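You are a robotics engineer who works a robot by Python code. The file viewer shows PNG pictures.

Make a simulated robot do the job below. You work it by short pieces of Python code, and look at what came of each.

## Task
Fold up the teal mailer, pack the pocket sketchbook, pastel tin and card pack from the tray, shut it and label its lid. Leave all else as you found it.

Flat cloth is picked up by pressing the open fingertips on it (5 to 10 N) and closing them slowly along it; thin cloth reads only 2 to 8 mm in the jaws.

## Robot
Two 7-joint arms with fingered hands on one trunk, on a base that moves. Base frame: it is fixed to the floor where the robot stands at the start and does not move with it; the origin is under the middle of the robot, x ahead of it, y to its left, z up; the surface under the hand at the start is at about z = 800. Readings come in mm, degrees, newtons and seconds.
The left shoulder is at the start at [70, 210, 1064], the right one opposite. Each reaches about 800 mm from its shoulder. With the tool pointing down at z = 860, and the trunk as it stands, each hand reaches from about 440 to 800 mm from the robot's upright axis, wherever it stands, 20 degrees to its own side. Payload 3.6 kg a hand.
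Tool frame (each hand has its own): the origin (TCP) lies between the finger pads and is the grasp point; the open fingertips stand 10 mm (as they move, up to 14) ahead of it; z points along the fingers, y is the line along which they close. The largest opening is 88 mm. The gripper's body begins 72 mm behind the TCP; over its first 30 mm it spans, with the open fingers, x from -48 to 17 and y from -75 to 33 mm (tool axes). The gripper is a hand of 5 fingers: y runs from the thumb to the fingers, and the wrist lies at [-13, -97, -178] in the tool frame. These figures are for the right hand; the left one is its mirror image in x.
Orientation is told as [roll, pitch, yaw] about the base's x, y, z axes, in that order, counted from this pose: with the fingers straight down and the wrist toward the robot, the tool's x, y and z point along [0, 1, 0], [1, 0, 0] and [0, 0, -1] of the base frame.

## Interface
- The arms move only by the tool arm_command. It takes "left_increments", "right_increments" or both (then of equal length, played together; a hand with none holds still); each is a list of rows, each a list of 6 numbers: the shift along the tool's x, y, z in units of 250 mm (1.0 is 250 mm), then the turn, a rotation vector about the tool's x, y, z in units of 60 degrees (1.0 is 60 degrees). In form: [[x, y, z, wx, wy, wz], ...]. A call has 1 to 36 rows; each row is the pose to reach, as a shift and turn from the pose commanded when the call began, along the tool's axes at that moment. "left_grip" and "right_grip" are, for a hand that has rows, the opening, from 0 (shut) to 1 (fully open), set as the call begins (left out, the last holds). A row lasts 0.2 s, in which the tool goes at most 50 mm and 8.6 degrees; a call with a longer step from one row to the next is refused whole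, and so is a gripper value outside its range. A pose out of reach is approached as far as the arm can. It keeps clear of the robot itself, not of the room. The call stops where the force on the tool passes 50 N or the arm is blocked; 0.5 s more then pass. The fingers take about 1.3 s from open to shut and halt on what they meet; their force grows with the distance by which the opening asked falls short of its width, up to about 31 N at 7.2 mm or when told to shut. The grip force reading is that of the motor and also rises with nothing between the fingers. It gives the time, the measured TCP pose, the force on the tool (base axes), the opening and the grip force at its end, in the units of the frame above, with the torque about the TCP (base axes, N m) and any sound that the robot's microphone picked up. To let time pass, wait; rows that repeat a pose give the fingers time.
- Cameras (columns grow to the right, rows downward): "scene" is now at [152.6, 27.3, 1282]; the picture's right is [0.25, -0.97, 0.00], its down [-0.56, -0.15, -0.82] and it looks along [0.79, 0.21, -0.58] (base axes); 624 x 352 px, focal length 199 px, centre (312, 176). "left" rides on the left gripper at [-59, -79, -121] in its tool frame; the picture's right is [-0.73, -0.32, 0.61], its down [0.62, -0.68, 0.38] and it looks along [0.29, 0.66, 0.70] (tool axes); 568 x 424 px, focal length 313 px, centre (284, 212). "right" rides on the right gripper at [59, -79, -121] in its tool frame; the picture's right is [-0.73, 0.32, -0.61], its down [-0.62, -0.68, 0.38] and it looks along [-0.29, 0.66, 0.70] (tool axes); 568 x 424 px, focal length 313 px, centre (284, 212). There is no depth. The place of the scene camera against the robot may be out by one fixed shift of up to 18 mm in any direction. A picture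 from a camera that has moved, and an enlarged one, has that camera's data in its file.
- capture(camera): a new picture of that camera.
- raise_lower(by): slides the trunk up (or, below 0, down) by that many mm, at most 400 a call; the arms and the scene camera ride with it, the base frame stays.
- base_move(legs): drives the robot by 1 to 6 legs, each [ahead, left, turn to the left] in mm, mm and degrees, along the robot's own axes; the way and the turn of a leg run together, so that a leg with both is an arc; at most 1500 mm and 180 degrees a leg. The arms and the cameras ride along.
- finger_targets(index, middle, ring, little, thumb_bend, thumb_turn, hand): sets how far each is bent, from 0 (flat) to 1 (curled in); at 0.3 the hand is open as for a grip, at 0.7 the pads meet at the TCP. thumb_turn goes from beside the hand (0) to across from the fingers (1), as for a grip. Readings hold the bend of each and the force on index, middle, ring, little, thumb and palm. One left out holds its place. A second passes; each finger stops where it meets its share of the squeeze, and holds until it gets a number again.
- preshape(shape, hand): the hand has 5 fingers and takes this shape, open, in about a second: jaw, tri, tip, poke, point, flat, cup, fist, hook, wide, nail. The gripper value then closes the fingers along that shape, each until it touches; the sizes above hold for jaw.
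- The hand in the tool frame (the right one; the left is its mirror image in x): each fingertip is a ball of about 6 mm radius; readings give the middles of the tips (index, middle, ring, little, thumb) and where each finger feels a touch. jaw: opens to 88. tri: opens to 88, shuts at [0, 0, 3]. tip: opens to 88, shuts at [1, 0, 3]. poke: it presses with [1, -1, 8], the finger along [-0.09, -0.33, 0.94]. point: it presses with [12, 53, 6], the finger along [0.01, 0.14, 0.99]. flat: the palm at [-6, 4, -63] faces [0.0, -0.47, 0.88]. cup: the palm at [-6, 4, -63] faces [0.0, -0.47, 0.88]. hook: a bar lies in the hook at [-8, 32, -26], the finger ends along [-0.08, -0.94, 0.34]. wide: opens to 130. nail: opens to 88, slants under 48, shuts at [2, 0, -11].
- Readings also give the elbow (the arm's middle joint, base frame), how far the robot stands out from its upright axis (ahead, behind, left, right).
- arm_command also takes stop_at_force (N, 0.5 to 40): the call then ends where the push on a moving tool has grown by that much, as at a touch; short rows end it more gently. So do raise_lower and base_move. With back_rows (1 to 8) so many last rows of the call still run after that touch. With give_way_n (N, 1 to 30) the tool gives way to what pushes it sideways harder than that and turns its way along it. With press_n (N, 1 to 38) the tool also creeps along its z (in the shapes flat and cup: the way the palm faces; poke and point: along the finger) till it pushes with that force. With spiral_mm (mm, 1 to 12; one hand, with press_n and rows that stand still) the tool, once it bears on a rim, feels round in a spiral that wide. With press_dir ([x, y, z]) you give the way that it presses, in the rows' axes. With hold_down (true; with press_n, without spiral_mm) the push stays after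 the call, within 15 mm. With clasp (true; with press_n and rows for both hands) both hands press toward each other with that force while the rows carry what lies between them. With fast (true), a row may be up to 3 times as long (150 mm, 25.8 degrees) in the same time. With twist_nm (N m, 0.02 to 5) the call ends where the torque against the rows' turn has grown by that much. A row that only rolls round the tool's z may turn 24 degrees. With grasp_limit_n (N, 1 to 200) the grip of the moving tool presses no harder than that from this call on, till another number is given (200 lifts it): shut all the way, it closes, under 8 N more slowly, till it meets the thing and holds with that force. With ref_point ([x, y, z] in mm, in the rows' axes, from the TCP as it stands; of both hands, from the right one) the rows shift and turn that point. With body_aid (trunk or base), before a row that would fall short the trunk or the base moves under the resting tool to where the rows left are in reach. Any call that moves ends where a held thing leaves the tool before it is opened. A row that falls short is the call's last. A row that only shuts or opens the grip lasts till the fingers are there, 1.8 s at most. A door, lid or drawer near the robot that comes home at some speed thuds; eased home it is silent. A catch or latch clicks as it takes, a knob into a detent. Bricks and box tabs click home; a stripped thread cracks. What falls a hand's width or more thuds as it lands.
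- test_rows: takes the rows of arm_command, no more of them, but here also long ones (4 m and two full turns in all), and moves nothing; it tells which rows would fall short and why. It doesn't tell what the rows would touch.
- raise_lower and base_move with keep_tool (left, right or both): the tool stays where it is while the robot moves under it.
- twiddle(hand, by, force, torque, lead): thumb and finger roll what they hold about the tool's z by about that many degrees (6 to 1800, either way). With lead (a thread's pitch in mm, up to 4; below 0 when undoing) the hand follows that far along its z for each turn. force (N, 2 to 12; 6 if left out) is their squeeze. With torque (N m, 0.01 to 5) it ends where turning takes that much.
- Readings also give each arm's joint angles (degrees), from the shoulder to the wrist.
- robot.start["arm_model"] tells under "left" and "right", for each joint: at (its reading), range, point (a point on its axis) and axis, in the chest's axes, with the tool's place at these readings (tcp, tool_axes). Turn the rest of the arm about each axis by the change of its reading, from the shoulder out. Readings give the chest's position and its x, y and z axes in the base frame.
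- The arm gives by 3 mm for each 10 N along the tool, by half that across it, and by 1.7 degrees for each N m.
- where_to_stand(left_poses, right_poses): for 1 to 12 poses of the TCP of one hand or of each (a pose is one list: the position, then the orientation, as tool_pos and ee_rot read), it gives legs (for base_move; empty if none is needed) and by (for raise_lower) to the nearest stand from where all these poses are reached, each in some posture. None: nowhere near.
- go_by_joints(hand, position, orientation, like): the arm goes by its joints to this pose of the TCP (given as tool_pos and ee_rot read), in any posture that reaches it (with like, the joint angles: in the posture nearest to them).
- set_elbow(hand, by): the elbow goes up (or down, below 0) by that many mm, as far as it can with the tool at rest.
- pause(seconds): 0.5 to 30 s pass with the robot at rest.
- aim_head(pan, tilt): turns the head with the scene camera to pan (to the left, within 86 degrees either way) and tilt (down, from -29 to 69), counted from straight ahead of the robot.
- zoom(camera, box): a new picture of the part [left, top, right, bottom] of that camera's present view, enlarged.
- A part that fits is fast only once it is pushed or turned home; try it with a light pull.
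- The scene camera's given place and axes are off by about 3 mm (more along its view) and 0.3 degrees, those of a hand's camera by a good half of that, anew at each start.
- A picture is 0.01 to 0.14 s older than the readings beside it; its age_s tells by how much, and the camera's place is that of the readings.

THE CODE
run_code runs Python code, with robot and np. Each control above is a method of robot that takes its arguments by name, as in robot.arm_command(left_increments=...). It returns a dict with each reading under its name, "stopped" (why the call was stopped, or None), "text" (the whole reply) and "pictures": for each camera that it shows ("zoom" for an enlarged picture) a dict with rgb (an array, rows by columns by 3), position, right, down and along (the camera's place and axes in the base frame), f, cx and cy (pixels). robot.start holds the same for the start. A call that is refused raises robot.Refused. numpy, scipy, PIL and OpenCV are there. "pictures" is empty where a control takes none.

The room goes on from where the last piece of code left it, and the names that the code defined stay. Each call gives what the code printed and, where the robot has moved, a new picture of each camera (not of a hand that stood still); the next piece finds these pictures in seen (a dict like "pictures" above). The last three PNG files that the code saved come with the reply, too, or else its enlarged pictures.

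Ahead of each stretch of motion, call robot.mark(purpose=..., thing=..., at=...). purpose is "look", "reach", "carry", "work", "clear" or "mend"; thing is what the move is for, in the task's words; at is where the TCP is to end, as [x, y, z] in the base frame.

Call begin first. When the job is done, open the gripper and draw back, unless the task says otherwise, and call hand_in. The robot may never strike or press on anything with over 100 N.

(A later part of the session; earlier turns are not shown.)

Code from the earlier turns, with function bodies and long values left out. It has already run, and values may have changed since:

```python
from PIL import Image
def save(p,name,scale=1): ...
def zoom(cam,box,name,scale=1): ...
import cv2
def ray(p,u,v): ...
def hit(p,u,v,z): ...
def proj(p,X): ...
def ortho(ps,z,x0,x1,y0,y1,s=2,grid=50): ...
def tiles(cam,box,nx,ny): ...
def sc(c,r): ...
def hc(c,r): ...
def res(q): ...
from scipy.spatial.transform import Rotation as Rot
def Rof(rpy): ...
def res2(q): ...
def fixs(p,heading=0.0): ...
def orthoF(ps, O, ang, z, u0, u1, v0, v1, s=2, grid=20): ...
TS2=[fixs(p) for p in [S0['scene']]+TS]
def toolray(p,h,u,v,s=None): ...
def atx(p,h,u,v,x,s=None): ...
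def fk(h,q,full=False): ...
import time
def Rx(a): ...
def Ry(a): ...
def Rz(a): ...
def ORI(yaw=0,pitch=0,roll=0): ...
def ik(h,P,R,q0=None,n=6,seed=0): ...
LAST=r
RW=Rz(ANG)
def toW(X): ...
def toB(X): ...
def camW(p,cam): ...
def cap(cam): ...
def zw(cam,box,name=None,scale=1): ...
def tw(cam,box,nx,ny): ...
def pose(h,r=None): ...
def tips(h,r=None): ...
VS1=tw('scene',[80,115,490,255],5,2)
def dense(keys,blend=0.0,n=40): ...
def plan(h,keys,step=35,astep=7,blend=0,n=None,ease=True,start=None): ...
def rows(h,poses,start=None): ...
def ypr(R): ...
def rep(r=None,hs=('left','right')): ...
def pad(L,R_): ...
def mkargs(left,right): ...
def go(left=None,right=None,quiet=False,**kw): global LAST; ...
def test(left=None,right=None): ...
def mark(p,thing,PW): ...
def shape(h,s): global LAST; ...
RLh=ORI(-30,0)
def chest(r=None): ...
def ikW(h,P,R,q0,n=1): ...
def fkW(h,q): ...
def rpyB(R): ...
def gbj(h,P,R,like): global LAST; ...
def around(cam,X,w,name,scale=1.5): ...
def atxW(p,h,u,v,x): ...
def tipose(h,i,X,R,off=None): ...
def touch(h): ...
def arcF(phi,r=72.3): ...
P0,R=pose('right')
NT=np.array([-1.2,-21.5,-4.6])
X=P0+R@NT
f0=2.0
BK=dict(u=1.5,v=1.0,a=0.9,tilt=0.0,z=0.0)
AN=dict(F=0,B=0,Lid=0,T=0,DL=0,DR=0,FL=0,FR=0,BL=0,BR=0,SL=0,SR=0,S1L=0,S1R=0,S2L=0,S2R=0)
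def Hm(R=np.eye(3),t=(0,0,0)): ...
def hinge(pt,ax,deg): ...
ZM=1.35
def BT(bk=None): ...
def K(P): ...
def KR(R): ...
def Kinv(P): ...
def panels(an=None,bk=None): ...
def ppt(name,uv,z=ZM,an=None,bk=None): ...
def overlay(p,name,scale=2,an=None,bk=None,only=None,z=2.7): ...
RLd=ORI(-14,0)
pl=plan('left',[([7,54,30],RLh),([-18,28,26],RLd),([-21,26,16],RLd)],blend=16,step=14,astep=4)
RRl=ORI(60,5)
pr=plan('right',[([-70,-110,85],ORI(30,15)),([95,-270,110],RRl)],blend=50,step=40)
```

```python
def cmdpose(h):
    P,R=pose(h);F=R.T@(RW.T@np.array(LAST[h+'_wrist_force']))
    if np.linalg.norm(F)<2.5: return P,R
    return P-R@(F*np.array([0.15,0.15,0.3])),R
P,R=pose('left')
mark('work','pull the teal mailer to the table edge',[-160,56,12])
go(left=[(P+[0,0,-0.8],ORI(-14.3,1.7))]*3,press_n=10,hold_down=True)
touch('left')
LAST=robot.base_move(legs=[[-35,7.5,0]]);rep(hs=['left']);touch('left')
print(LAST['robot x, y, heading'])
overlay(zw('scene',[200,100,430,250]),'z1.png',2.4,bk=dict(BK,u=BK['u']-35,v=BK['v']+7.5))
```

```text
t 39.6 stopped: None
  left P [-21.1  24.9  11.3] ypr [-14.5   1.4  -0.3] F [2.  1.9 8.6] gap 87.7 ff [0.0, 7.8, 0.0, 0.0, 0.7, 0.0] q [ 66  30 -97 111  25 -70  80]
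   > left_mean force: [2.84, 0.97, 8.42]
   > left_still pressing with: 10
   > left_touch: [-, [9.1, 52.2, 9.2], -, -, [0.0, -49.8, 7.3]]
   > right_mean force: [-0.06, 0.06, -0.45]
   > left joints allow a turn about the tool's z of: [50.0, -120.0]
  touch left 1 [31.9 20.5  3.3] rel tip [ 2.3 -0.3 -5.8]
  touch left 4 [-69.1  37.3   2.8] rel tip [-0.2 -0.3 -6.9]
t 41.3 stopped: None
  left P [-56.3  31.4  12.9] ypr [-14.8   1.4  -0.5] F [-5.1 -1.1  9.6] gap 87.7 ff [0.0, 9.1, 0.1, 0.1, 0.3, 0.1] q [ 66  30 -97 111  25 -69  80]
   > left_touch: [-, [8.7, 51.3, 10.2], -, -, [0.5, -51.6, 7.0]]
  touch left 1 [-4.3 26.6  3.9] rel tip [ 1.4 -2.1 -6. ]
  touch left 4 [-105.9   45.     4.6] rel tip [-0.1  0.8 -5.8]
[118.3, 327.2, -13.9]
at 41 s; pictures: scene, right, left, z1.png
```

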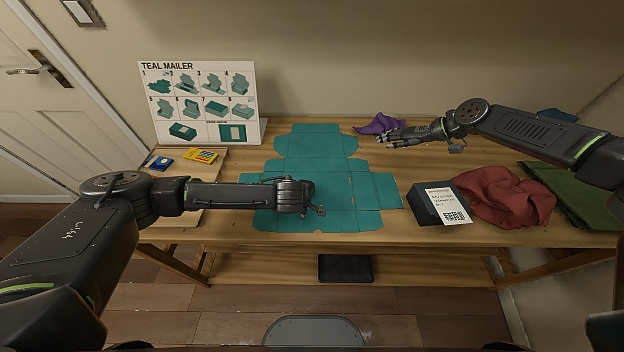

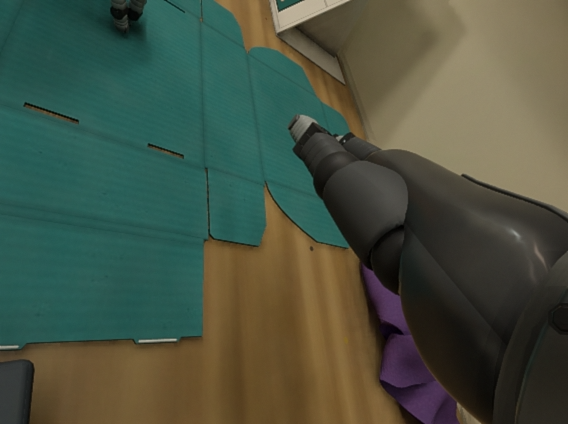

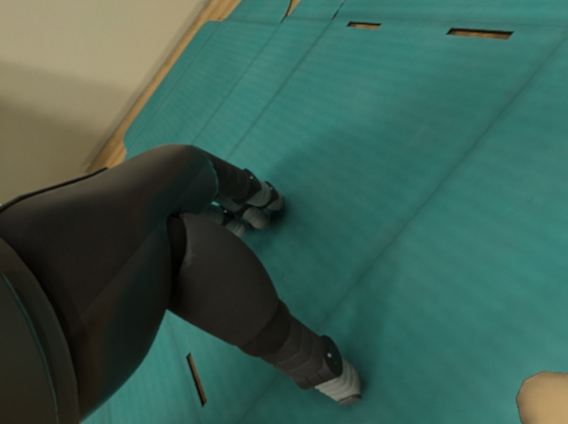

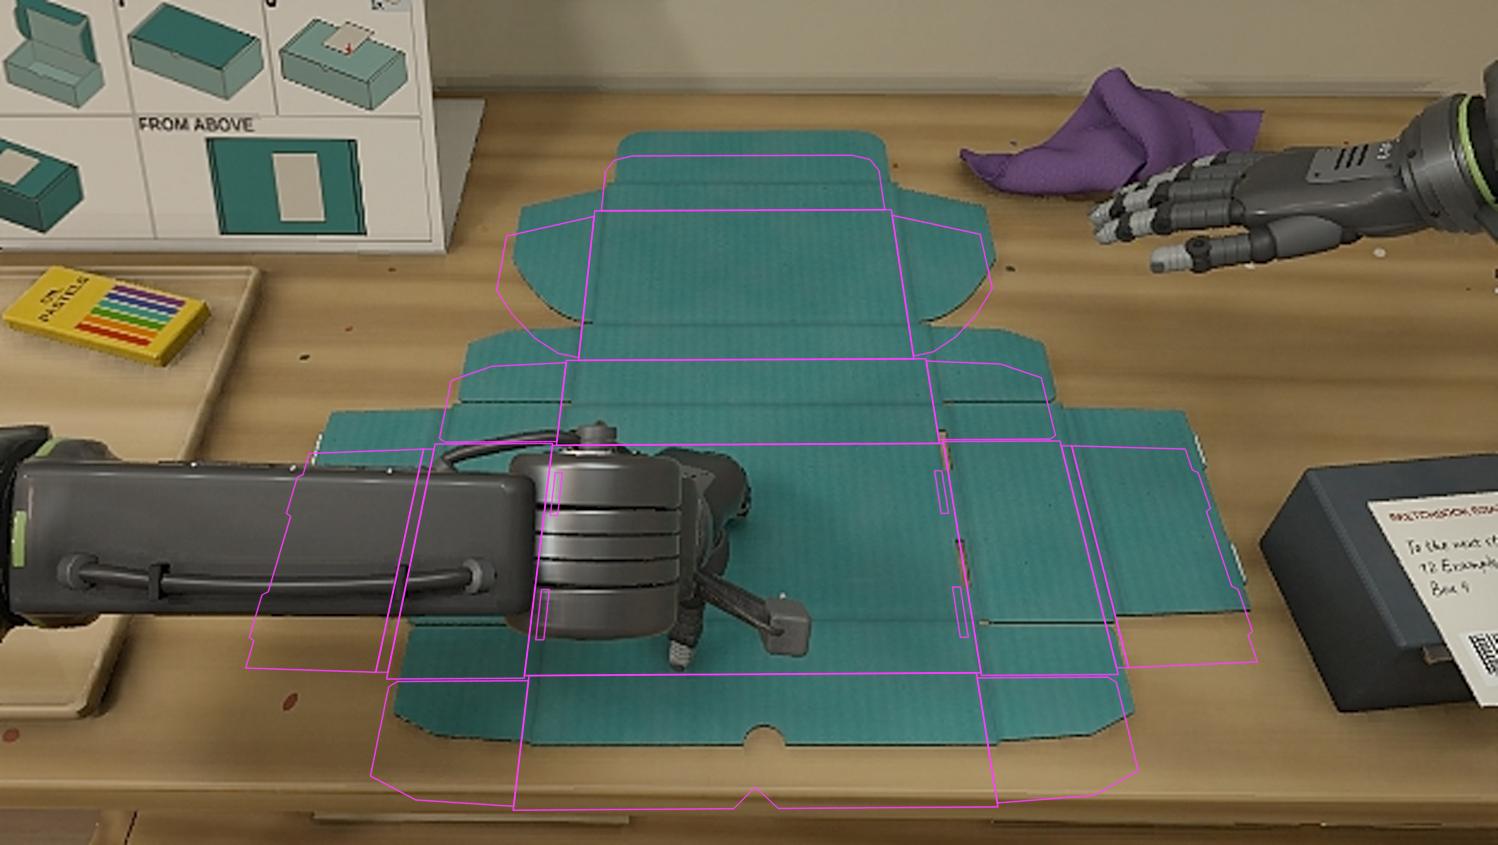

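```python
def plan2(h,keys,**k): return plan(h,keys,**k)
def go(left=None,right=None,quiet=False,comp=(),**kw):
    global LAST
    if left and right: left,right=pad(list(left),list(right))
    a={}
    for h,x in (('left',left),('right',right)):
        if x: a[h+'_increments']=rows(h,x,cmdpose(h) if h in comp else None)
    LAST=robot.arm_command(**a,**kw)
    if not quiet: rep(hs=[h for h,x in (('left',left),('right',right)) if x])
    return LAST
RLw=ORI(-38,0)
mark('mend','floor of the teal mailer',[-14,40,0])
pl=plan('left',[([-50,33,34],ORI(-18,1)),([-5,30,40],RLw)],blend=14,step=20,astep=6)
go(left=pl,comp=['left'])
shape('left','wide')
LAST=robot.base_move(legs=[[-93,22,0]]);rep();print(LAST['robot x, y, heading'],toW(LAST['robot x, y, heading'][:2]+[800]))
print(LAST['left_fingertips'],tips('left').round(1))
overlay(zw('scene',[200,90,430,240]),'z1.png',2.4)
```

```text
t 43.8 stopped: None
  left P [-5.3 28.8 41. ] ypr [-38.    0.1  -0.1] F [-0.6  1.  -0.8] gap 82.0 ff [0.1, 0.1, 0.0, 0.0, 0.1, 0.0] q [ 76  32 -98 101  48 -48  46]
   > left joints allow a turn about the tool's z of: [100.0, -130.0]
t 46.8 stopped: None
  left P [-96.6  53.2  40.2] ypr [-37.8  -0.1   0.1] F [-0.2  0.   0.3] gap 129.7 ff [0.0, 0.0, 0.1, 0.0, 0.0, 0.1] q [ 76  32 -98 101  48 -48  46]
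  right P [ -28.7 -240.4  108. ] ypr [60.3  5.2  0.2] F [ 0.6  0.5 -0.1] gap 80.6 ff [0.0, 0.0, 0.1, 0.0, 0.0, 0.0] q [  88   56 -103   77  128  -46  -58]
[32.6, 376.0, -14.0] [-622.05009378   33.37803655    0.        ]
[[-5.1, 70.2, -12.2], [8.9, 70.7, -10.7], [24.2, 71.5, -13.7], [39.2, 65.3, -32.3], [-0.3, -71.2, -13.1]] [[ -44.2    6.1   52.3]
 [ -35.2   16.8   50.8]
 [ -25.2   28.4   53.8]
 [ -20.9   44.    72.5]
 [-153.    96.5   53.4]]
at 47 s; pictures: scene, right, left, z1.png
```

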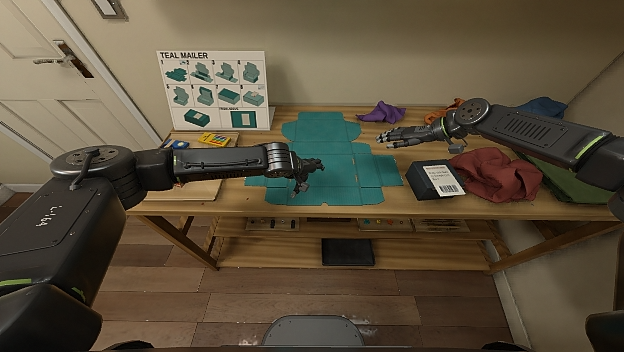

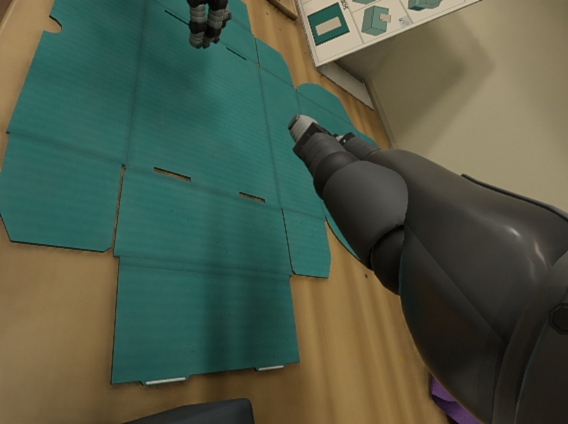

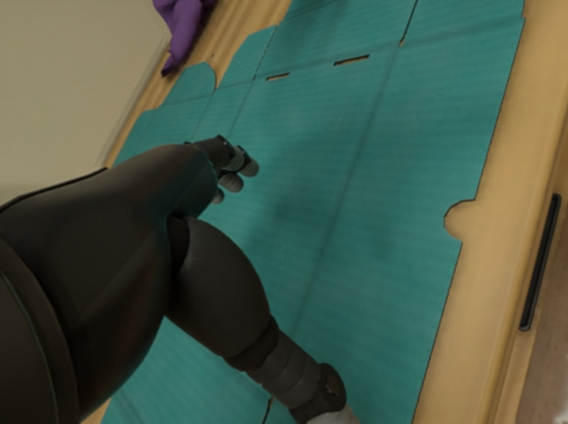

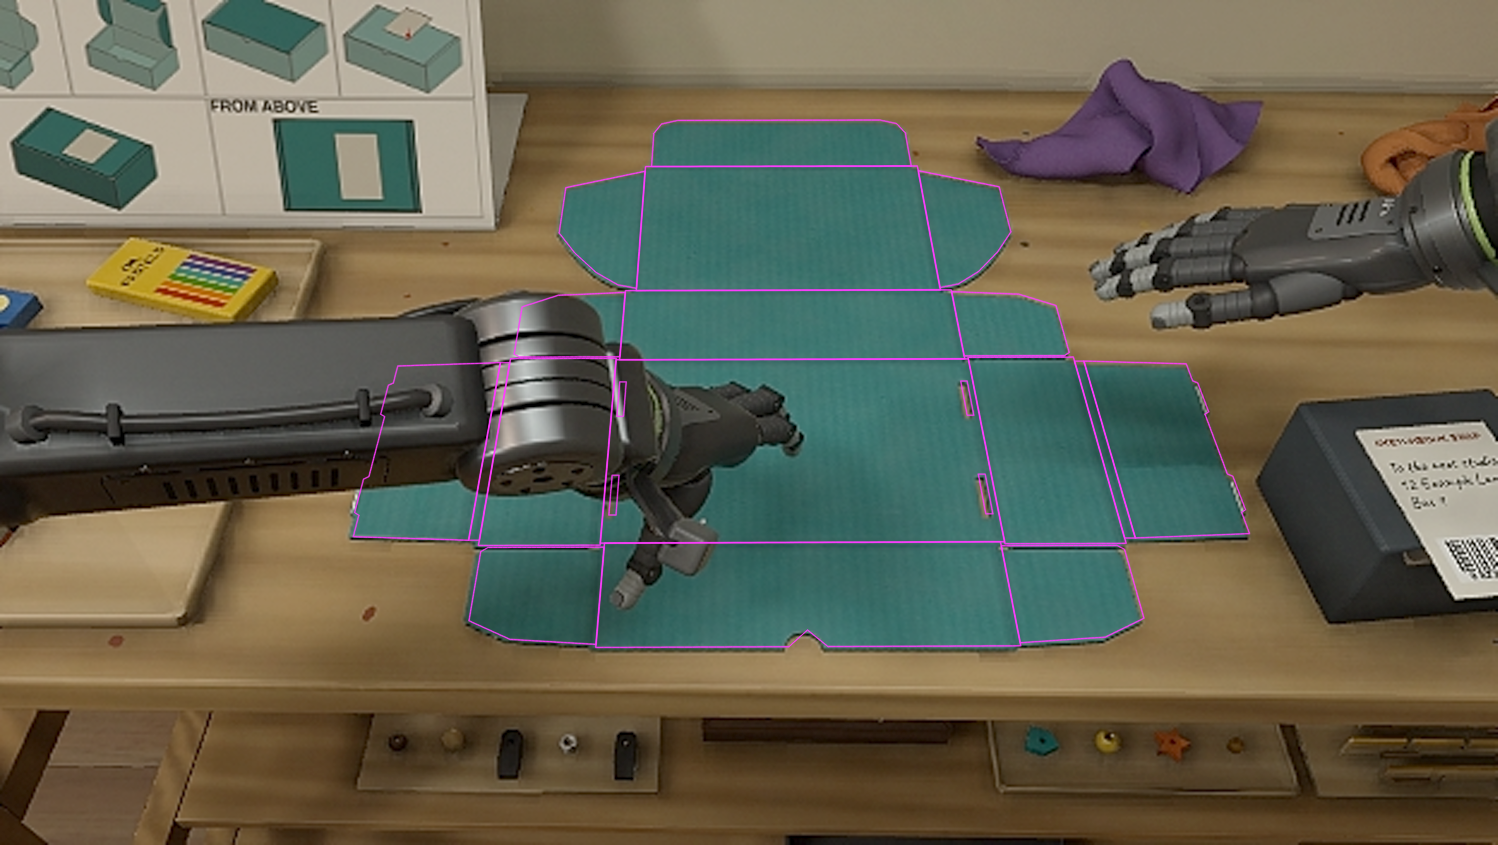

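```python
BK.update(u=0.7,v=1.5,a=0.8)
RLw=ORI(-48,0.8)
mark('reach','floor of the teal mailer',[-22,36,-2])
go(left=plan('left',[([-35,38,22],RLw),([-22,36,3],RLw)],blend=14,step=22))
go(left=[(np.array([-22,36,-0.5]),RLw)]*3,press_n=7)
touch('left')
P,R=pose('left')
mark('work','pull the teal mailer to the table edge',[-162,66,-2])
go(left=plan('left',[(P+[-40,8.6,0],R)],step=10),press_n=7)
touch('left')
overlay(zw('scene',[200,90,430,240]),'z1.png',2.4,bk=dict(BK,u=BK['u']-40,v=BK['v']+8.6))
```

```text
t 48.3 stopped: None
  left P [-23.7  36.9   4.4] ypr [-47.9   0.6  -0. ] F [-0.3  0.3 -1.4] gap 129.7 ff [0.1, 0.0, 0.0, 0.0, 0.1, 0.0] q [ 74  20 -99  72  73 -34  10]
   > left joints allow a turn about the tool's z of: [0.0, -120.0]
t 49.2 stopped: None
  left P [-20.4  35.   -4.7] ypr [-48.    0.9   0. ] F [-2.5  1.1  6.5] gap 129.8 ff [0.0, 3.5, 0.0, 0.0, 3.2, 0.0] q [ 73  20 -99  70  73 -33   9]
   > left_mean force: [-0.39, 0.55, 2.7]
   > left_touch: [-, [7.9, 74.8, -6.3], -, -, [0.7, -71.4, -8.0]]
   > right_mean force: [0.07, 0.03, 0.18]
   > left joints allow a turn about the tool's z of: [0.0, 0.0]
  touch left 1 [ 35.4 -15.2   2.8] rel tip [ 2.  -3.8 -5.5]
  touch left 4 [-67.8  88.6   2.2] rel tip [ 0.7  0.8 -5.1]
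t 50.9 stopped: None
  left P [-59.3  44.4  -4.3] ypr [-48.    0.7   0.2] F [ 3.3 -1.4  9.4] gap 129.8 ff [0.0, 3.7, 0.0, 0.0, 5.1, 0.1] q [  72   26 -100   83   62  -35   21]
   > left_touch: [-, [8.0, 76.3, -6.7], -, -, [0.7, -71.5, -7.9]]
   > left joints allow a turn about the tool's z of: [10.0, -130.0]
  touch left 1 [-2.3 -6.9  3.4] rel tip [ 1.9 -4.2 -5.9]
  touch left 4 [-106.7   98.     2.7] rel tip [-0.6  0.4 -5.1]
at 51 s; pictures: scene, left, z1.png
```

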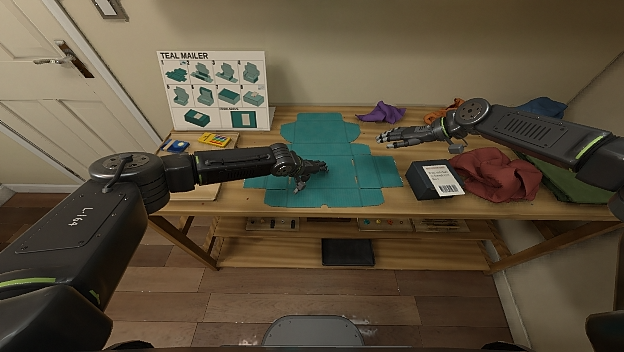

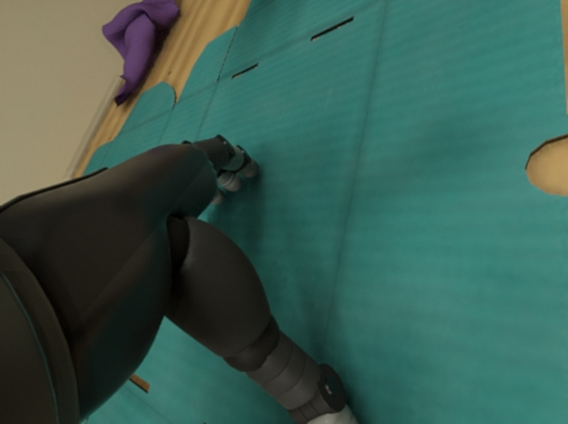

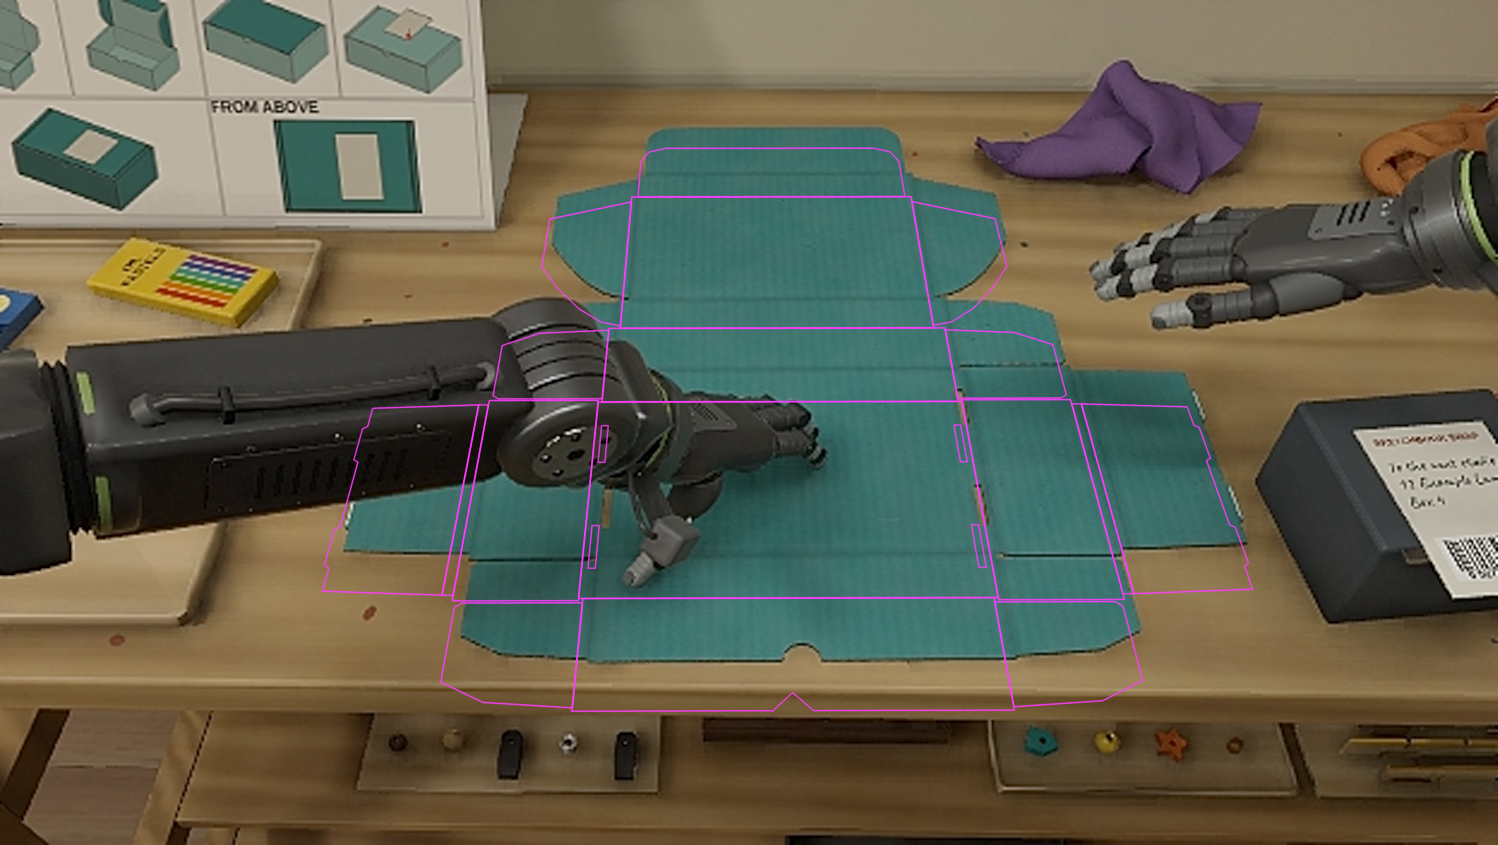

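```python
from scipy.optimize import minimize
def masks(p):
    im=cv2.GaussianBlur(p['rgb'].astype(np.float32),(0,0),0.8);r,g,b=im[...,0],im[...,1],im[...,2]
    teal=((g-r)/(g+r+8)>0.13)&(b>0.7*g)&(b<1.25*g)
    bg=((r-b)/(r+b+8)>0.13)&(r>28)
    return teal,bg
def rend(p,an,bk,shape,only=None):
    m=np.zeros((shape[0]*2,shape[1]*2),np.uint8)
    for k,(T,pl) in panels(an,bk).items():
        if k.startswith('slot') or (only and k not in only): continue
        X=np.array([[u,v,2.2] for u,v in pl])@T[:3,:3].T+T[:3,3]
        d=(X-p['position'])@p['along']
        if (d<20).any():
            Y=[]
            for i in range(len(X)):
                j=(i+1)%len(X)
                if d[i]>=20: Y.append(X[i])
                if (d[i]>=20)!=(d[j]>=20): Y.append(X[i]+(X[j]-X[i])*(20-d[i])/(d[j]-d[i]))
            if len(Y)<3: continue
            X=np.array(Y)
        uv=np.clip(proj(p,X)*2-0.5,-3e4,3e4)
        cv2.fillPoly(m,[np.round(uv*16).astype(np.int32)],255,cv2.LINE_8,4)
    return cv2.resize(m,(shape[1],shape[0]),interpolation=cv2.INTER_AREA).astype(np.float32)/255
def fit(ps,keys,apply=True,steps=(8,3,1,0.4)):
    ms=[masks(p) for p in ps]
    def cost(x):
        an=dict(AN);bk=dict(BK)
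        for k,v in zip(keys,x):
            if k=='S1R' and 'S2R' not in keys: an['S2R']=v
            if k=='S1L' and 'S2L' not in keys: an['S2L']=v
            (bk if k in bk else an)[k]=v
        c=0
        for p,(t,b) in zip(ps,ms):
            m=rend(p,an,bk,t.shape);c+=(1-m[t]).sum()+m[b].sum()
        return c
    x=np.array([BK[k] if k in BK else AN[k] for k in keys],float);c=cost(x);n=len(x)
    sc_=np.array([0.25 if k=='a' else (0.4 if k=='tilt' else 1) for k in keys]);rs=np.random.RandomState(0)
    for s in steps:
        for it in range(25):
            imp=False
            dirs=list(np.eye(n))+[rs.randn(n)*(rs.rand(n)<0.6) for _ in range(n)]
            for d in dirs:
                for sg in (1,-1):
                    y=x+sg*s*d*sc_;cy=cost(y)
                    if cy<c-1e-6: x,c,imp=y,cy,True;break
            if not imp: break
    out={k:round(float(v),1) for k,v in zip(keys,x)};print('fit',out,'cost',round(c))
    if apply:
        for k,v in zip(keys,x):
            (BK if k in BK else AN)[k]=float(v)
            if k=='S1R' and 'S2R' not in keys: AN['S2R']=float(v)
            if k=='S1L' and 'S2L' not in keys: AN['S2L']=float(v)
    return out
ps=zw('scene',[225,100,425,220]);t0=time.time()
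fit([ps],['u','v','a']);print(time.time()-t0)
overlay(ps,'z1.png',2.2)
VS2=[zw('scene',[400,150,475,205])]
def TS2W(): 
    out=[]
    for p in TS2:
        q=dict(p);q['position']=toW(p['position'])
        for k in ('right','down','along'): q[k]=RW.T@p[k]
        out.append(q)
    return out
VS0=TS2W()
A_=[ortho(v,70,-200,20,-480,-260,2.2,20) for v in (VS0,VS1,VS2)]
Image.fromarray(np.hstack(A_)).save('z2.png')
```

```text
fit {'u': -7.6, 'v': 4.6, 'a': 1.1} cost 3461
0.16913342475891113
at 51 s; pictures: z1.png, z2.png
```

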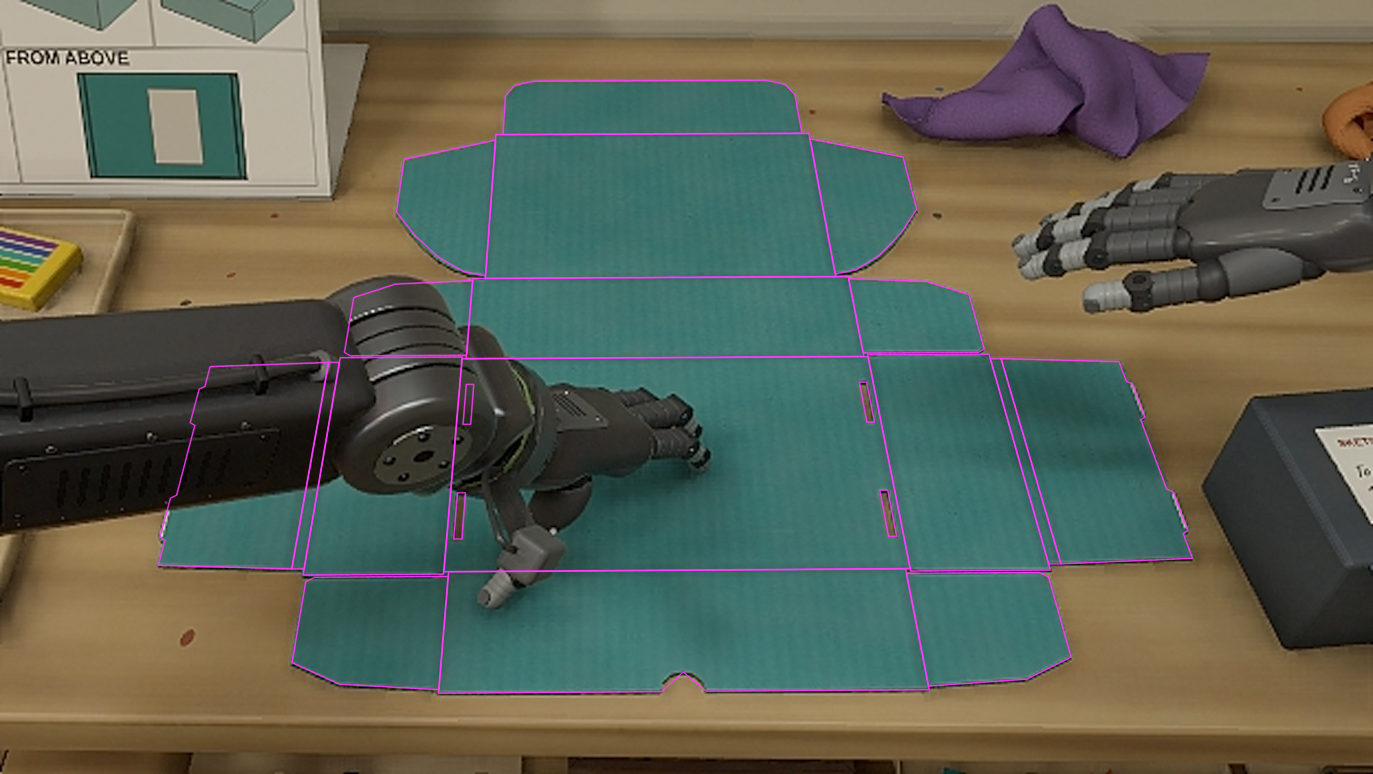

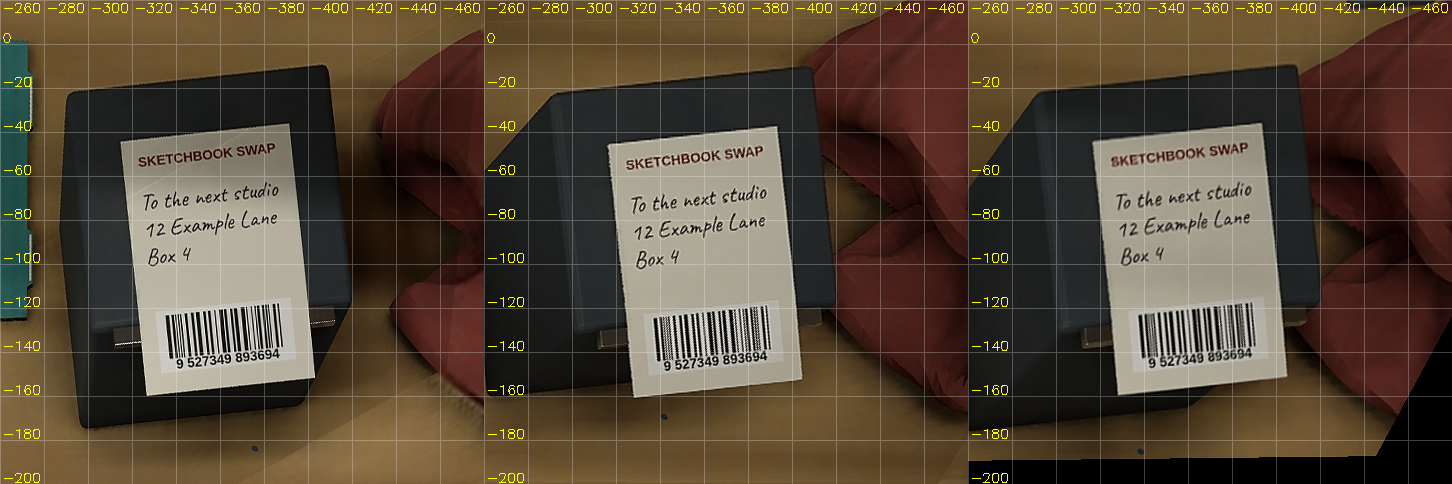

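```python
RRp=ORI(35,-20);RLp=ORI(-4,-8)
MR=np.array(LAST['right_fingertips'][1]);ML=np.array([8.9,70.7,-10.7])
xr=K([89,-206,0]);xl=K([89,232,0])
pl=plan('left',[(pose('left')[0]+[5,5,25],pose('left')[1]),tipose('left',1,xl+[-5,-10,32],RLp,ML),tipose('left',1,xl+[0,0,9],RLp,ML)],blend=24,step=38)
pr=plan('right',[tipose('right',1,xr+[0,-5,45],RRp,MR),tipose('right',1,xr+[0,0,9],RRp,MR)],blend=24,n=len(pl))
test(pl,pr)
mark('reach','side flaps of the teal mailer',pl[-1][0])
go(pl,pr,comp=['left'])
print(tips('left').round(1),tips('right').round(1))
ML=np.array(LAST['left_fingertips'][1])
go([tipose('left',1,xl+[0,0,5.5],RLp,ML)]*3,[tipose('right',1,xr+[0,0,5.5],RRp,MR)]*3,press_n=2,press_dir=[0,0,1])
print(tips('left').round(1),tips('right').round(1));touch('left');touch('right')
```

```text
TEST every row is in reach
left fingertips at the last pose, as now bent (base frame): [[754.0, 385.0, 806.0], [760.0, 398.0, 805.0], [764.0, 411.0, 808.0], [766.0, 427.0, 826.0], [624.0, 436.0, 826.0]]
right fingertips at the last pose, as now bent (base frame): [[646.0, -13.0, 816.0], [657.0, -28.0, 809.0], [659.0, -46.0, 815.0], [652.0, -69.0, 832.0], [614.0, 2.0, 845.0]]
t 53.7 stopped: None
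  left P [  2.5 235.4   8.9] ypr [-4.2 -7.8 -0.2] F [-0.2 -0.5 -0.2] gap 129.8 ff [0.1, 0.1, 0.0, 0.0, 0.1, 0.0] q [ 74  37 -96  76  60 -50  47]
  right P [   8.1 -244.3   24.4] ypr [ 34.8 -19.9   0. ] F [-0.5  0.4 -0.9] gap 80.6 ff [0.1, 0.0, 0.1, 0.1, 0.1, 0.0] q [  87   34 -118   54  113  -49  -21]
   > left joints allow a turn about the tool's z of: [70.0, -80.0]
   > right joints allow a turn about the tool's z of: [100.0, -20.0]
[[ 73.1 225.2  11.5]
 [ 74.7 239.   11. ]
 [ 76.8 254.3  12.7]
 [ 74.2 269.6  31.9]
 [-66.6 240.   31.6]] [[  71.5 -189.5   16.8]
 [  85.8 -200.3    9.5]
 [  92.7 -219.4   15.6]
 [  91.1 -242.    32.2]
 [  36.4 -182.7   45.6]]
t 54.7 stopped: None
  left P [  4.1 232.9   4.4] ypr [-3.9 -7.7 -0.2] F [-1.3 -0.3  3.8] gap 129.8 ff [0.0, 4.8, 0.0, 0.0, 0.1, 0.1] q [ 74  37 -96  74  59 -49  47]
  right P [   5.4 -245.7   18.9] ypr [ 35.4 -19.7   0.1] F [-0.  -0.7  1.2] gap 80.6 ff [0.0, 1.3, 0.0, 0.1, 0.1, 0.0] q [  86   34 -117   53  113  -49  -22]
   > left_mean force: [-1.16, 0.35, 3.71]
   > left_touch: [-, [8.4, 74.8, -6.5], -, -, -]
   > right_mean force: [0.15, -0.45, 0.85]
   > right_touch: [-, [-8.5, 91.1, -11.7], -, -, -]
   > left joints allow a turn about the tool's z of: [70.0, -80.0]
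   > right joints allow a turn about the tool's z of: [100.0, -20.0]
[[ 74.8 223.1   7.1]
 [ 77.2 236.9   7.1]
 [ 78.2 252.2   8.3]
 [ 75.6 267.5  27.5]
 [-65.1 237.2  27. ]] [[  68.3 -190.1   11.6]
 [  84.4 -201.8    4.5]
 [  89.8 -219.9   10.3]
 [  88.4 -242.5   26.9]
 [  33.1 -183.8   40.3]]
  touch left 1 [ 79.5 236.2   0.8] rel tip [ 2.2 -0.7 -6.3]
  touch right 1 [  83.5 -200.6   -0.8] rel tip [-0.9  1.2 -5.3]
at 55 s; pictures: scene, right, left
```

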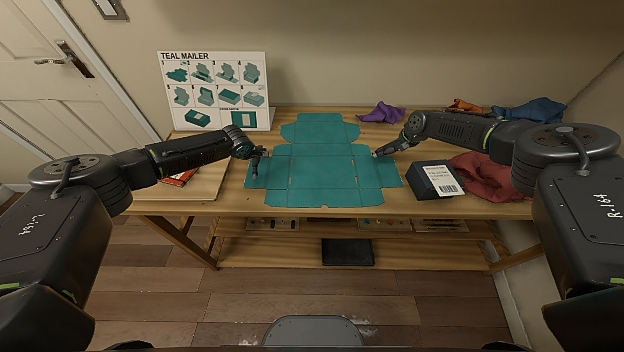

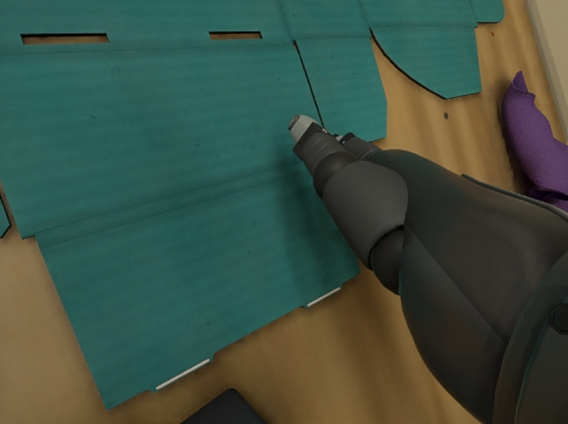

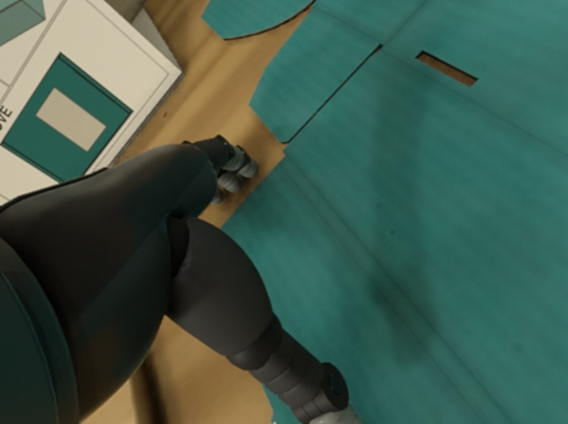

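```python
PL,RL=pose('left');PR,RR=pose('right')
pr=plan('right',[(PR+[-9,5,0],RR),(PR+[-141.9,34.3,0],RR)],step=14)
pl=plan('left',[(PL+[-7,1,0.5],RL),(PL+[-134.2,28,0.5],RL)],n=len(pr))
test(pl,pr)
mark('work','pull the teal mailer to the table edge',pr[-1][0])
go(pl,pr)
touch('left');touch('right')
BK.update(u=-139,v=33,a=0)
ps=zw('scene',[200,120,430,260]);fit([ps],['u','v','a']);overlay(ps,'z1.png',2.2)
```

```text
TEST every row is in reach
left fingertips at the last pose, as now bent (base frame): [[632.0, 446.0, 806.0], [638.0, 459.0, 806.0], [642.0, 472.0, 808.0], [644.0, 487.0, 826.0], [501.0, 494.0, 827.0]]
right fingertips at the last pose, as now bent (base frame): [[516.0, 56.0, 811.0], [528.0, 42.0, 804.0], [529.0, 23.0, 810.0], [523.0, 0.0, 827.0], [484.0, 71.0, 840.0]]
t 57.7 stopped: None
  left P [-128.3  261.9    5.5] ypr [-4.  -7.7 -0.2] F [0.9 0.4 4.1] gap 129.8 ff [0.7, 2.9, 0.0, 0.0, 0.0, 0.0] q [ 70  58 -98 110  43 -55  64]
  right P [-134.1 -209.5   18.7] ypr [ 35.1 -19.4  -0. ] F [ 0.8 -0.6  2.7] gap 80.6 ff [0.0, 3.3, 0.1, 0.1, 0.0, 0.1] q [  95   54 -124  102   80  -43   18]
   > left_touch: [[-5.2, 68.8, -7.9], [8.5, 74.8, -5.4], -, -, -]
   > right_touch: [-, [-7.4, 90.4, -12.1], -, -, -]
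   > left joints allow a turn about the tool's z of: [120.0, -110.0]
   > right joints allow a turn about the tool's z of: [100.0, -80.0]
  touch left 0 [-59.6 251.9   4.1] rel tip [-1.6 -0.4 -5.4]
  touch left 1 [-53.1 265.2   0.8] rel tip [ 2.1 -0.6 -7.4]
  touch right 1 [-5.680e+01 -1.642e+02  1.000e-01] rel tip [-0.6  1.6 -3. ]
fit {'u': -137.6, 'v': 36.3, 'a': -0.4} cost 2014
at 58 s; pictures: scene, right, left, z1.png
```

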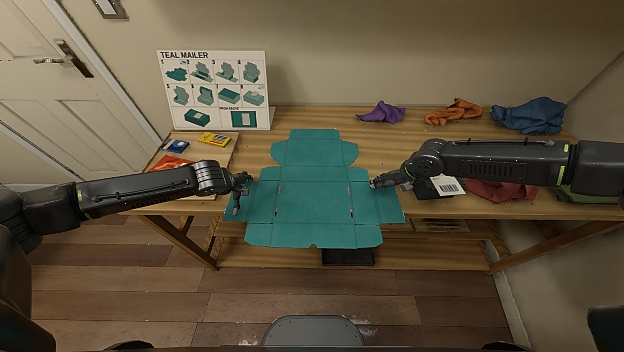

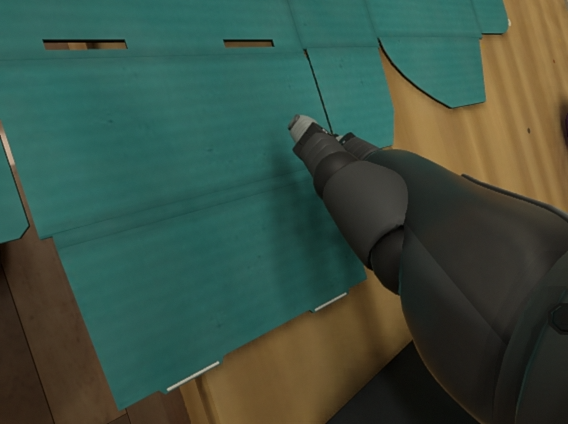

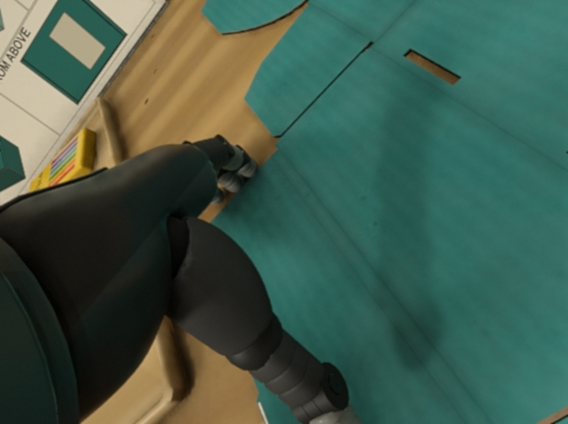

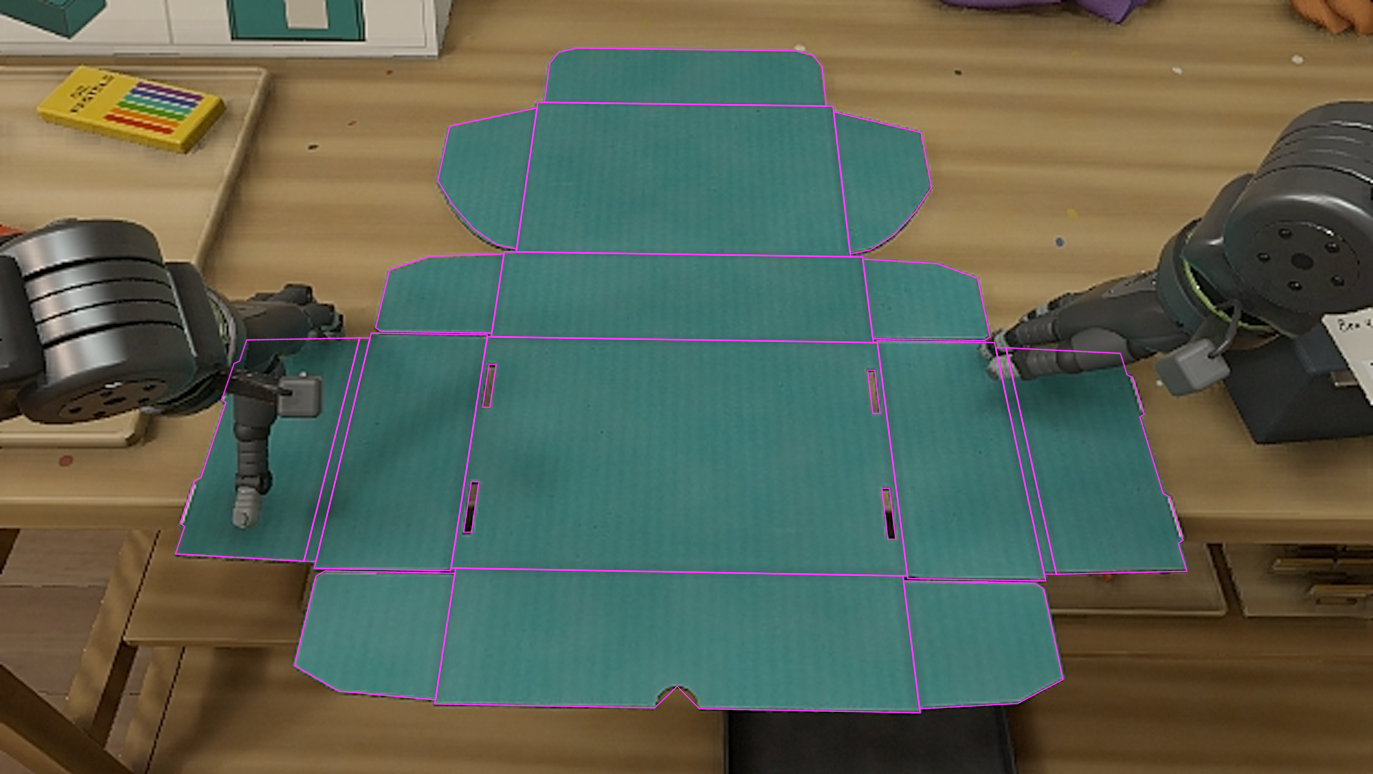

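```python
def RH(beta,s=6,h='right',yaw=0):
    sg=1 if h=='right' else -1
    z=np.array([0,sg*np.cos(np.radians(s)),-np.sin(np.radians(s))]);y=np.array([0,-sg*np.sin(np.radians(s)),-np.cos(np.radians(s))])
    return Ry(-beta)@Rz(yaw*sg)@np.stack([np.cross(y,z),y,z],1)
def track(h,poses,q0=None,every=1):
    q=np.array(LAST[h+'_joint angles']) if q0 is None else q0
    for i,(P,R) in enumerate(poses):
        q,e,el=ikW(h,P,R,q)
        if i%every==0 or i==len(poses)-1 or e>1: print(i,P.round(0),ypr(R),q.astype(int),e,el)
    return q
IX=np.array([5,27,5.])
def lidpt(phi,r=125,off=8,v=-122): return K([79+r*np.cos(np.radians(phi))+off*np.sin(np.radians(phi)),v,1.35+r*np.sin(np.radians(phi))-off*np.cos(np.radians(phi))])
seq=[tipose('right',0,K([205,-205,45]),RH(25),IX),tipose('right',0,K([205,-122,27]),RH(25),IX)]+[tipose('right',0,lidpt(f),RH(b),IX) for f,b in ((30,35),(60,52),(90,70),(120,90))]
pr=plan('right',[(pose('right')[0]+[5,-5,45],RRp)]+seq[:1],blend=30)
q=track('right',pr,every=3);track('right',seq,q)
test(right=pr+seq[1:])
```

```text
0 [-132. -211.   37.] [ 35.1 -19.6   0. ] [ 78  58 -98 102  76 -57  13] 0.0 [-363. -424.  321.]
3 [-103. -208.   64.] [ 25.2 -22.5  11.8] [ 83  54 -99  90  93 -59  15] 0.0 [-345. -411.  334.]
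6 [ -73. -201.   65.] [ 14.8 -27.5  24.7] [ 80  50 -96  76 106 -61  19] 0.0 [-327. -392.  322.]
9 [ -43. -194.   66.] [  5.4 -34.4  37. ] [ 76  45 -90  62 115 -64  25] 0.0 [-314. -372.  303.]
12 [ -14. -187.   66.] [ -2.8 -42.8  49.1] [ 71  39 -82  49 120 -67  33] 0.0 [-303. -349.  282.]
15 [  16. -180.   67.] [ -9.5 -52.4  61.4] [ 66  34 -72  37 121 -69  44] 0.0 [-295. -325.  262.]
18 [  45. -173.   68.] [-13.7 -62.7  75. ] [ 62  29 -59  30 117 -68  57] 0.0 [-290. -305.  246.]
19 [  50. -172.   68.] [-14.  -64.3  77.4] [ 62  29 -57  30 116 -67  59] 0.0 [-290. -302.  244.]
0 [  50. -172.   68.] [-14.  -64.3  77.4] [ 62  29 -57  30 116 -67  59] 0.0 [-290. -302.  244.]
1 [ 50. -89.  50.] [-14.  -64.3  77.4] [ 58  24 -56  39 109 -59  68] 0.0 [-293. -280.  221.]
2 [ 33. -89.  76.] [-10.4 -54.6  81.5] [ 50  32 -51  60 103 -50  72] 0.0 [-325. -323.  203.]
3 [-15. -89. 119.] [ -7.6 -37.8  85.3] [ 36  41 -40  86  93 -39  73] 0.0 [-385. -365.  177.]
4 [-79. -88. 131.] [ -6.4 -19.9  87.8] [ 16  43 -26 103  90 -28  59] 0.0 [-457. -379.  145.]
5 [-142.  -88.  109.] [-6. -0. 90.] [ -4  34 -14 108 115 -26   8] 0.0 [-535. -347.  104.]
TEST every row is in reach
right fingertips at the last pose, as now bent (base frame): [[533.0, 91.0, 916.0], [542.0, 94.0, 898.0], [534.0, 91.0, 880.0], [512.0, 87.0, 862.0], [495.0, 85.0, 942.0]]
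at 58 s; pictures: scene
```

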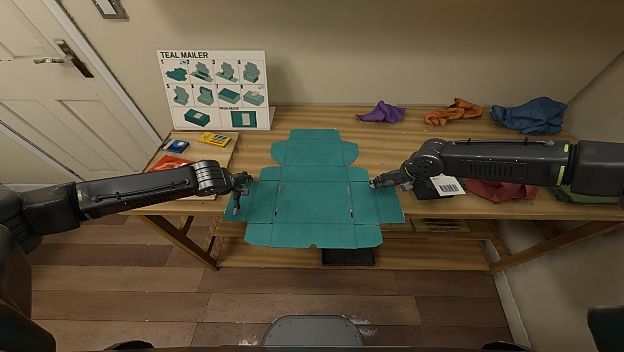

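```python
RLw=KR(ORI(-48,0.8))
pl=plan('left',[(pose('left')[0]+[3,0,28],pose('left')[1]),(K([-23,50,24]),RLw),(K([-23,36,2]),RLw)],blend=24,step=35)
pr=plan('right',[(pose('right')[0]+[4,-3,25],RRp),(pose('right')[0]+[50,5,62],ORI(32,-20,4))],blend=20,n=len(pl))
test(pl,pr)
mark('reach','floor of the teal mailer',K([-23,36,-3]))
go(pl,pr,comp=['left','right'])
shape('right','jaw')
go(left=[(K([-23,36,-1.5]),RLw)]*3,press_n=7)
touch('left')
pre=tipose('right',0,K([205,-205,42]),RH(25),IX)
pr=plan('right',[(pre[0]+[-15,0,15],RH(25)),pre],blend=30,astep=8)
mark('reach','lid of the teal mailer',pre[0])
test(right=pr)
go(right=pr,right_grip=0.5)
print(LAST['right_fingertips'],tips('right').round(1))
```

```text
TEST every row is in reach
left fingertips at the last pose, as now bent (base frame): [[515.0, 234.0, 814.0], [528.0, 239.0, 813.0], [540.0, 245.0, 814.0], [551.0, 258.0, 832.0], [455.0, 361.0, 812.0]]
right fingertips at the last pose, as now bent (base frame): [[568.0, 44.0, 872.0], [578.0, 28.0, 863.0], [579.0, 9.0, 869.0], [571.0, -14.0, 884.0], [539.0, 59.0, 903.0]]
t 60.7 stopped: None
  left P [-160.7   72.7    1.2] ypr [-48.5   0.3  -0.3] F [ 0.2 -0.4  0.1] gap 128.4 ff [0.0, 0.0, 0.1, 0.1, 0.1, 0.0] q [  71   39 -102  110   42  -41   41]
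  right P [ -86.2 -203.3   80.4] ypr [ 32.1 -20.7   3.6] F [-0.1 -0.  -0.2] gap 80.6 ff [0.0, 0.0, 0.0, 0.1, 0.1, 0.0] q [  98   50 -117   92   96  -52   10]
   > left joints allow a turn about the tool's z of: [20.0, -50.0]
   > right joints allow a turn about the tool's z of: [100.0, -60.0]
t 62.8 stopped: None
  left P [-161.3   72.2   -4.5] ypr [-48.4   1.    0.1] F [-1.   1.2  7.6] gap 128.5 ff [0.2, 4.1, 0.0, 0.0, 3.2, 0.1] q [  70   39 -102  110   40  -41   42]
   > left_mean force: [-0.58, 1.18, 6.48]
   > left_touch: [-, [7.9, 75.6, -5.6], -, -, [0.0, -71.1, -8.6]]
   > right_mean force: [0.17, 0.11, 0.18]
   > left joints allow a turn about the tool's z of: [20.0, -50.0]
  touch left 1 [-105.2   21.     2.4] rel tip [ 1.4 -3.4 -6.4]
  touch left 4 [-208.6  125.4    2.9] rel tip [ 0.7 -0.5 -5.1]
TEST every row is in reach
right fingertips at the last pose, as now bent (base frame): [[656.0, -3.0, 823.0], [644.0, 1.0, 817.0], [632.0, 2.0, 810.0], [614.0, -10.0, 809.0], [613.0, 18.0, 912.0]]
t 66.6 stopped: None
  right P [  51.  -172.6   66.4] ypr [-13.3 -64.6  77.7] F [ 0.1 -0.6 -1.1] gap 43.8 ff [0.0, 0.0, 0.0, 0.0, 0.0, 0.1] q [ 68  28 -85  24 143 -64  52]
   > left_touch: [-, [8.8, 75.0, -6.1], -, -, [0.4, -70.9, -7.8]]
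   > right joints allow a turn about the tool's z of: [0.0, -60.0]
[[4.6, 29.0, 3.3], [-9.0, 29.3, 2.4], [-23.0, 29.1, 0.1], [-35.8, 31.1, -9.9], [0.1, -28.1, 1.9]] [[  67.4 -172.2   41.8]
 [  55.2 -173.2   35.9]
 [  42.3 -175.5   30.5]
 [  31.1 -185.7   24.2]
 [  39.4 -168.    91.7]]
at 67 s; pictures: scene, right, left
```

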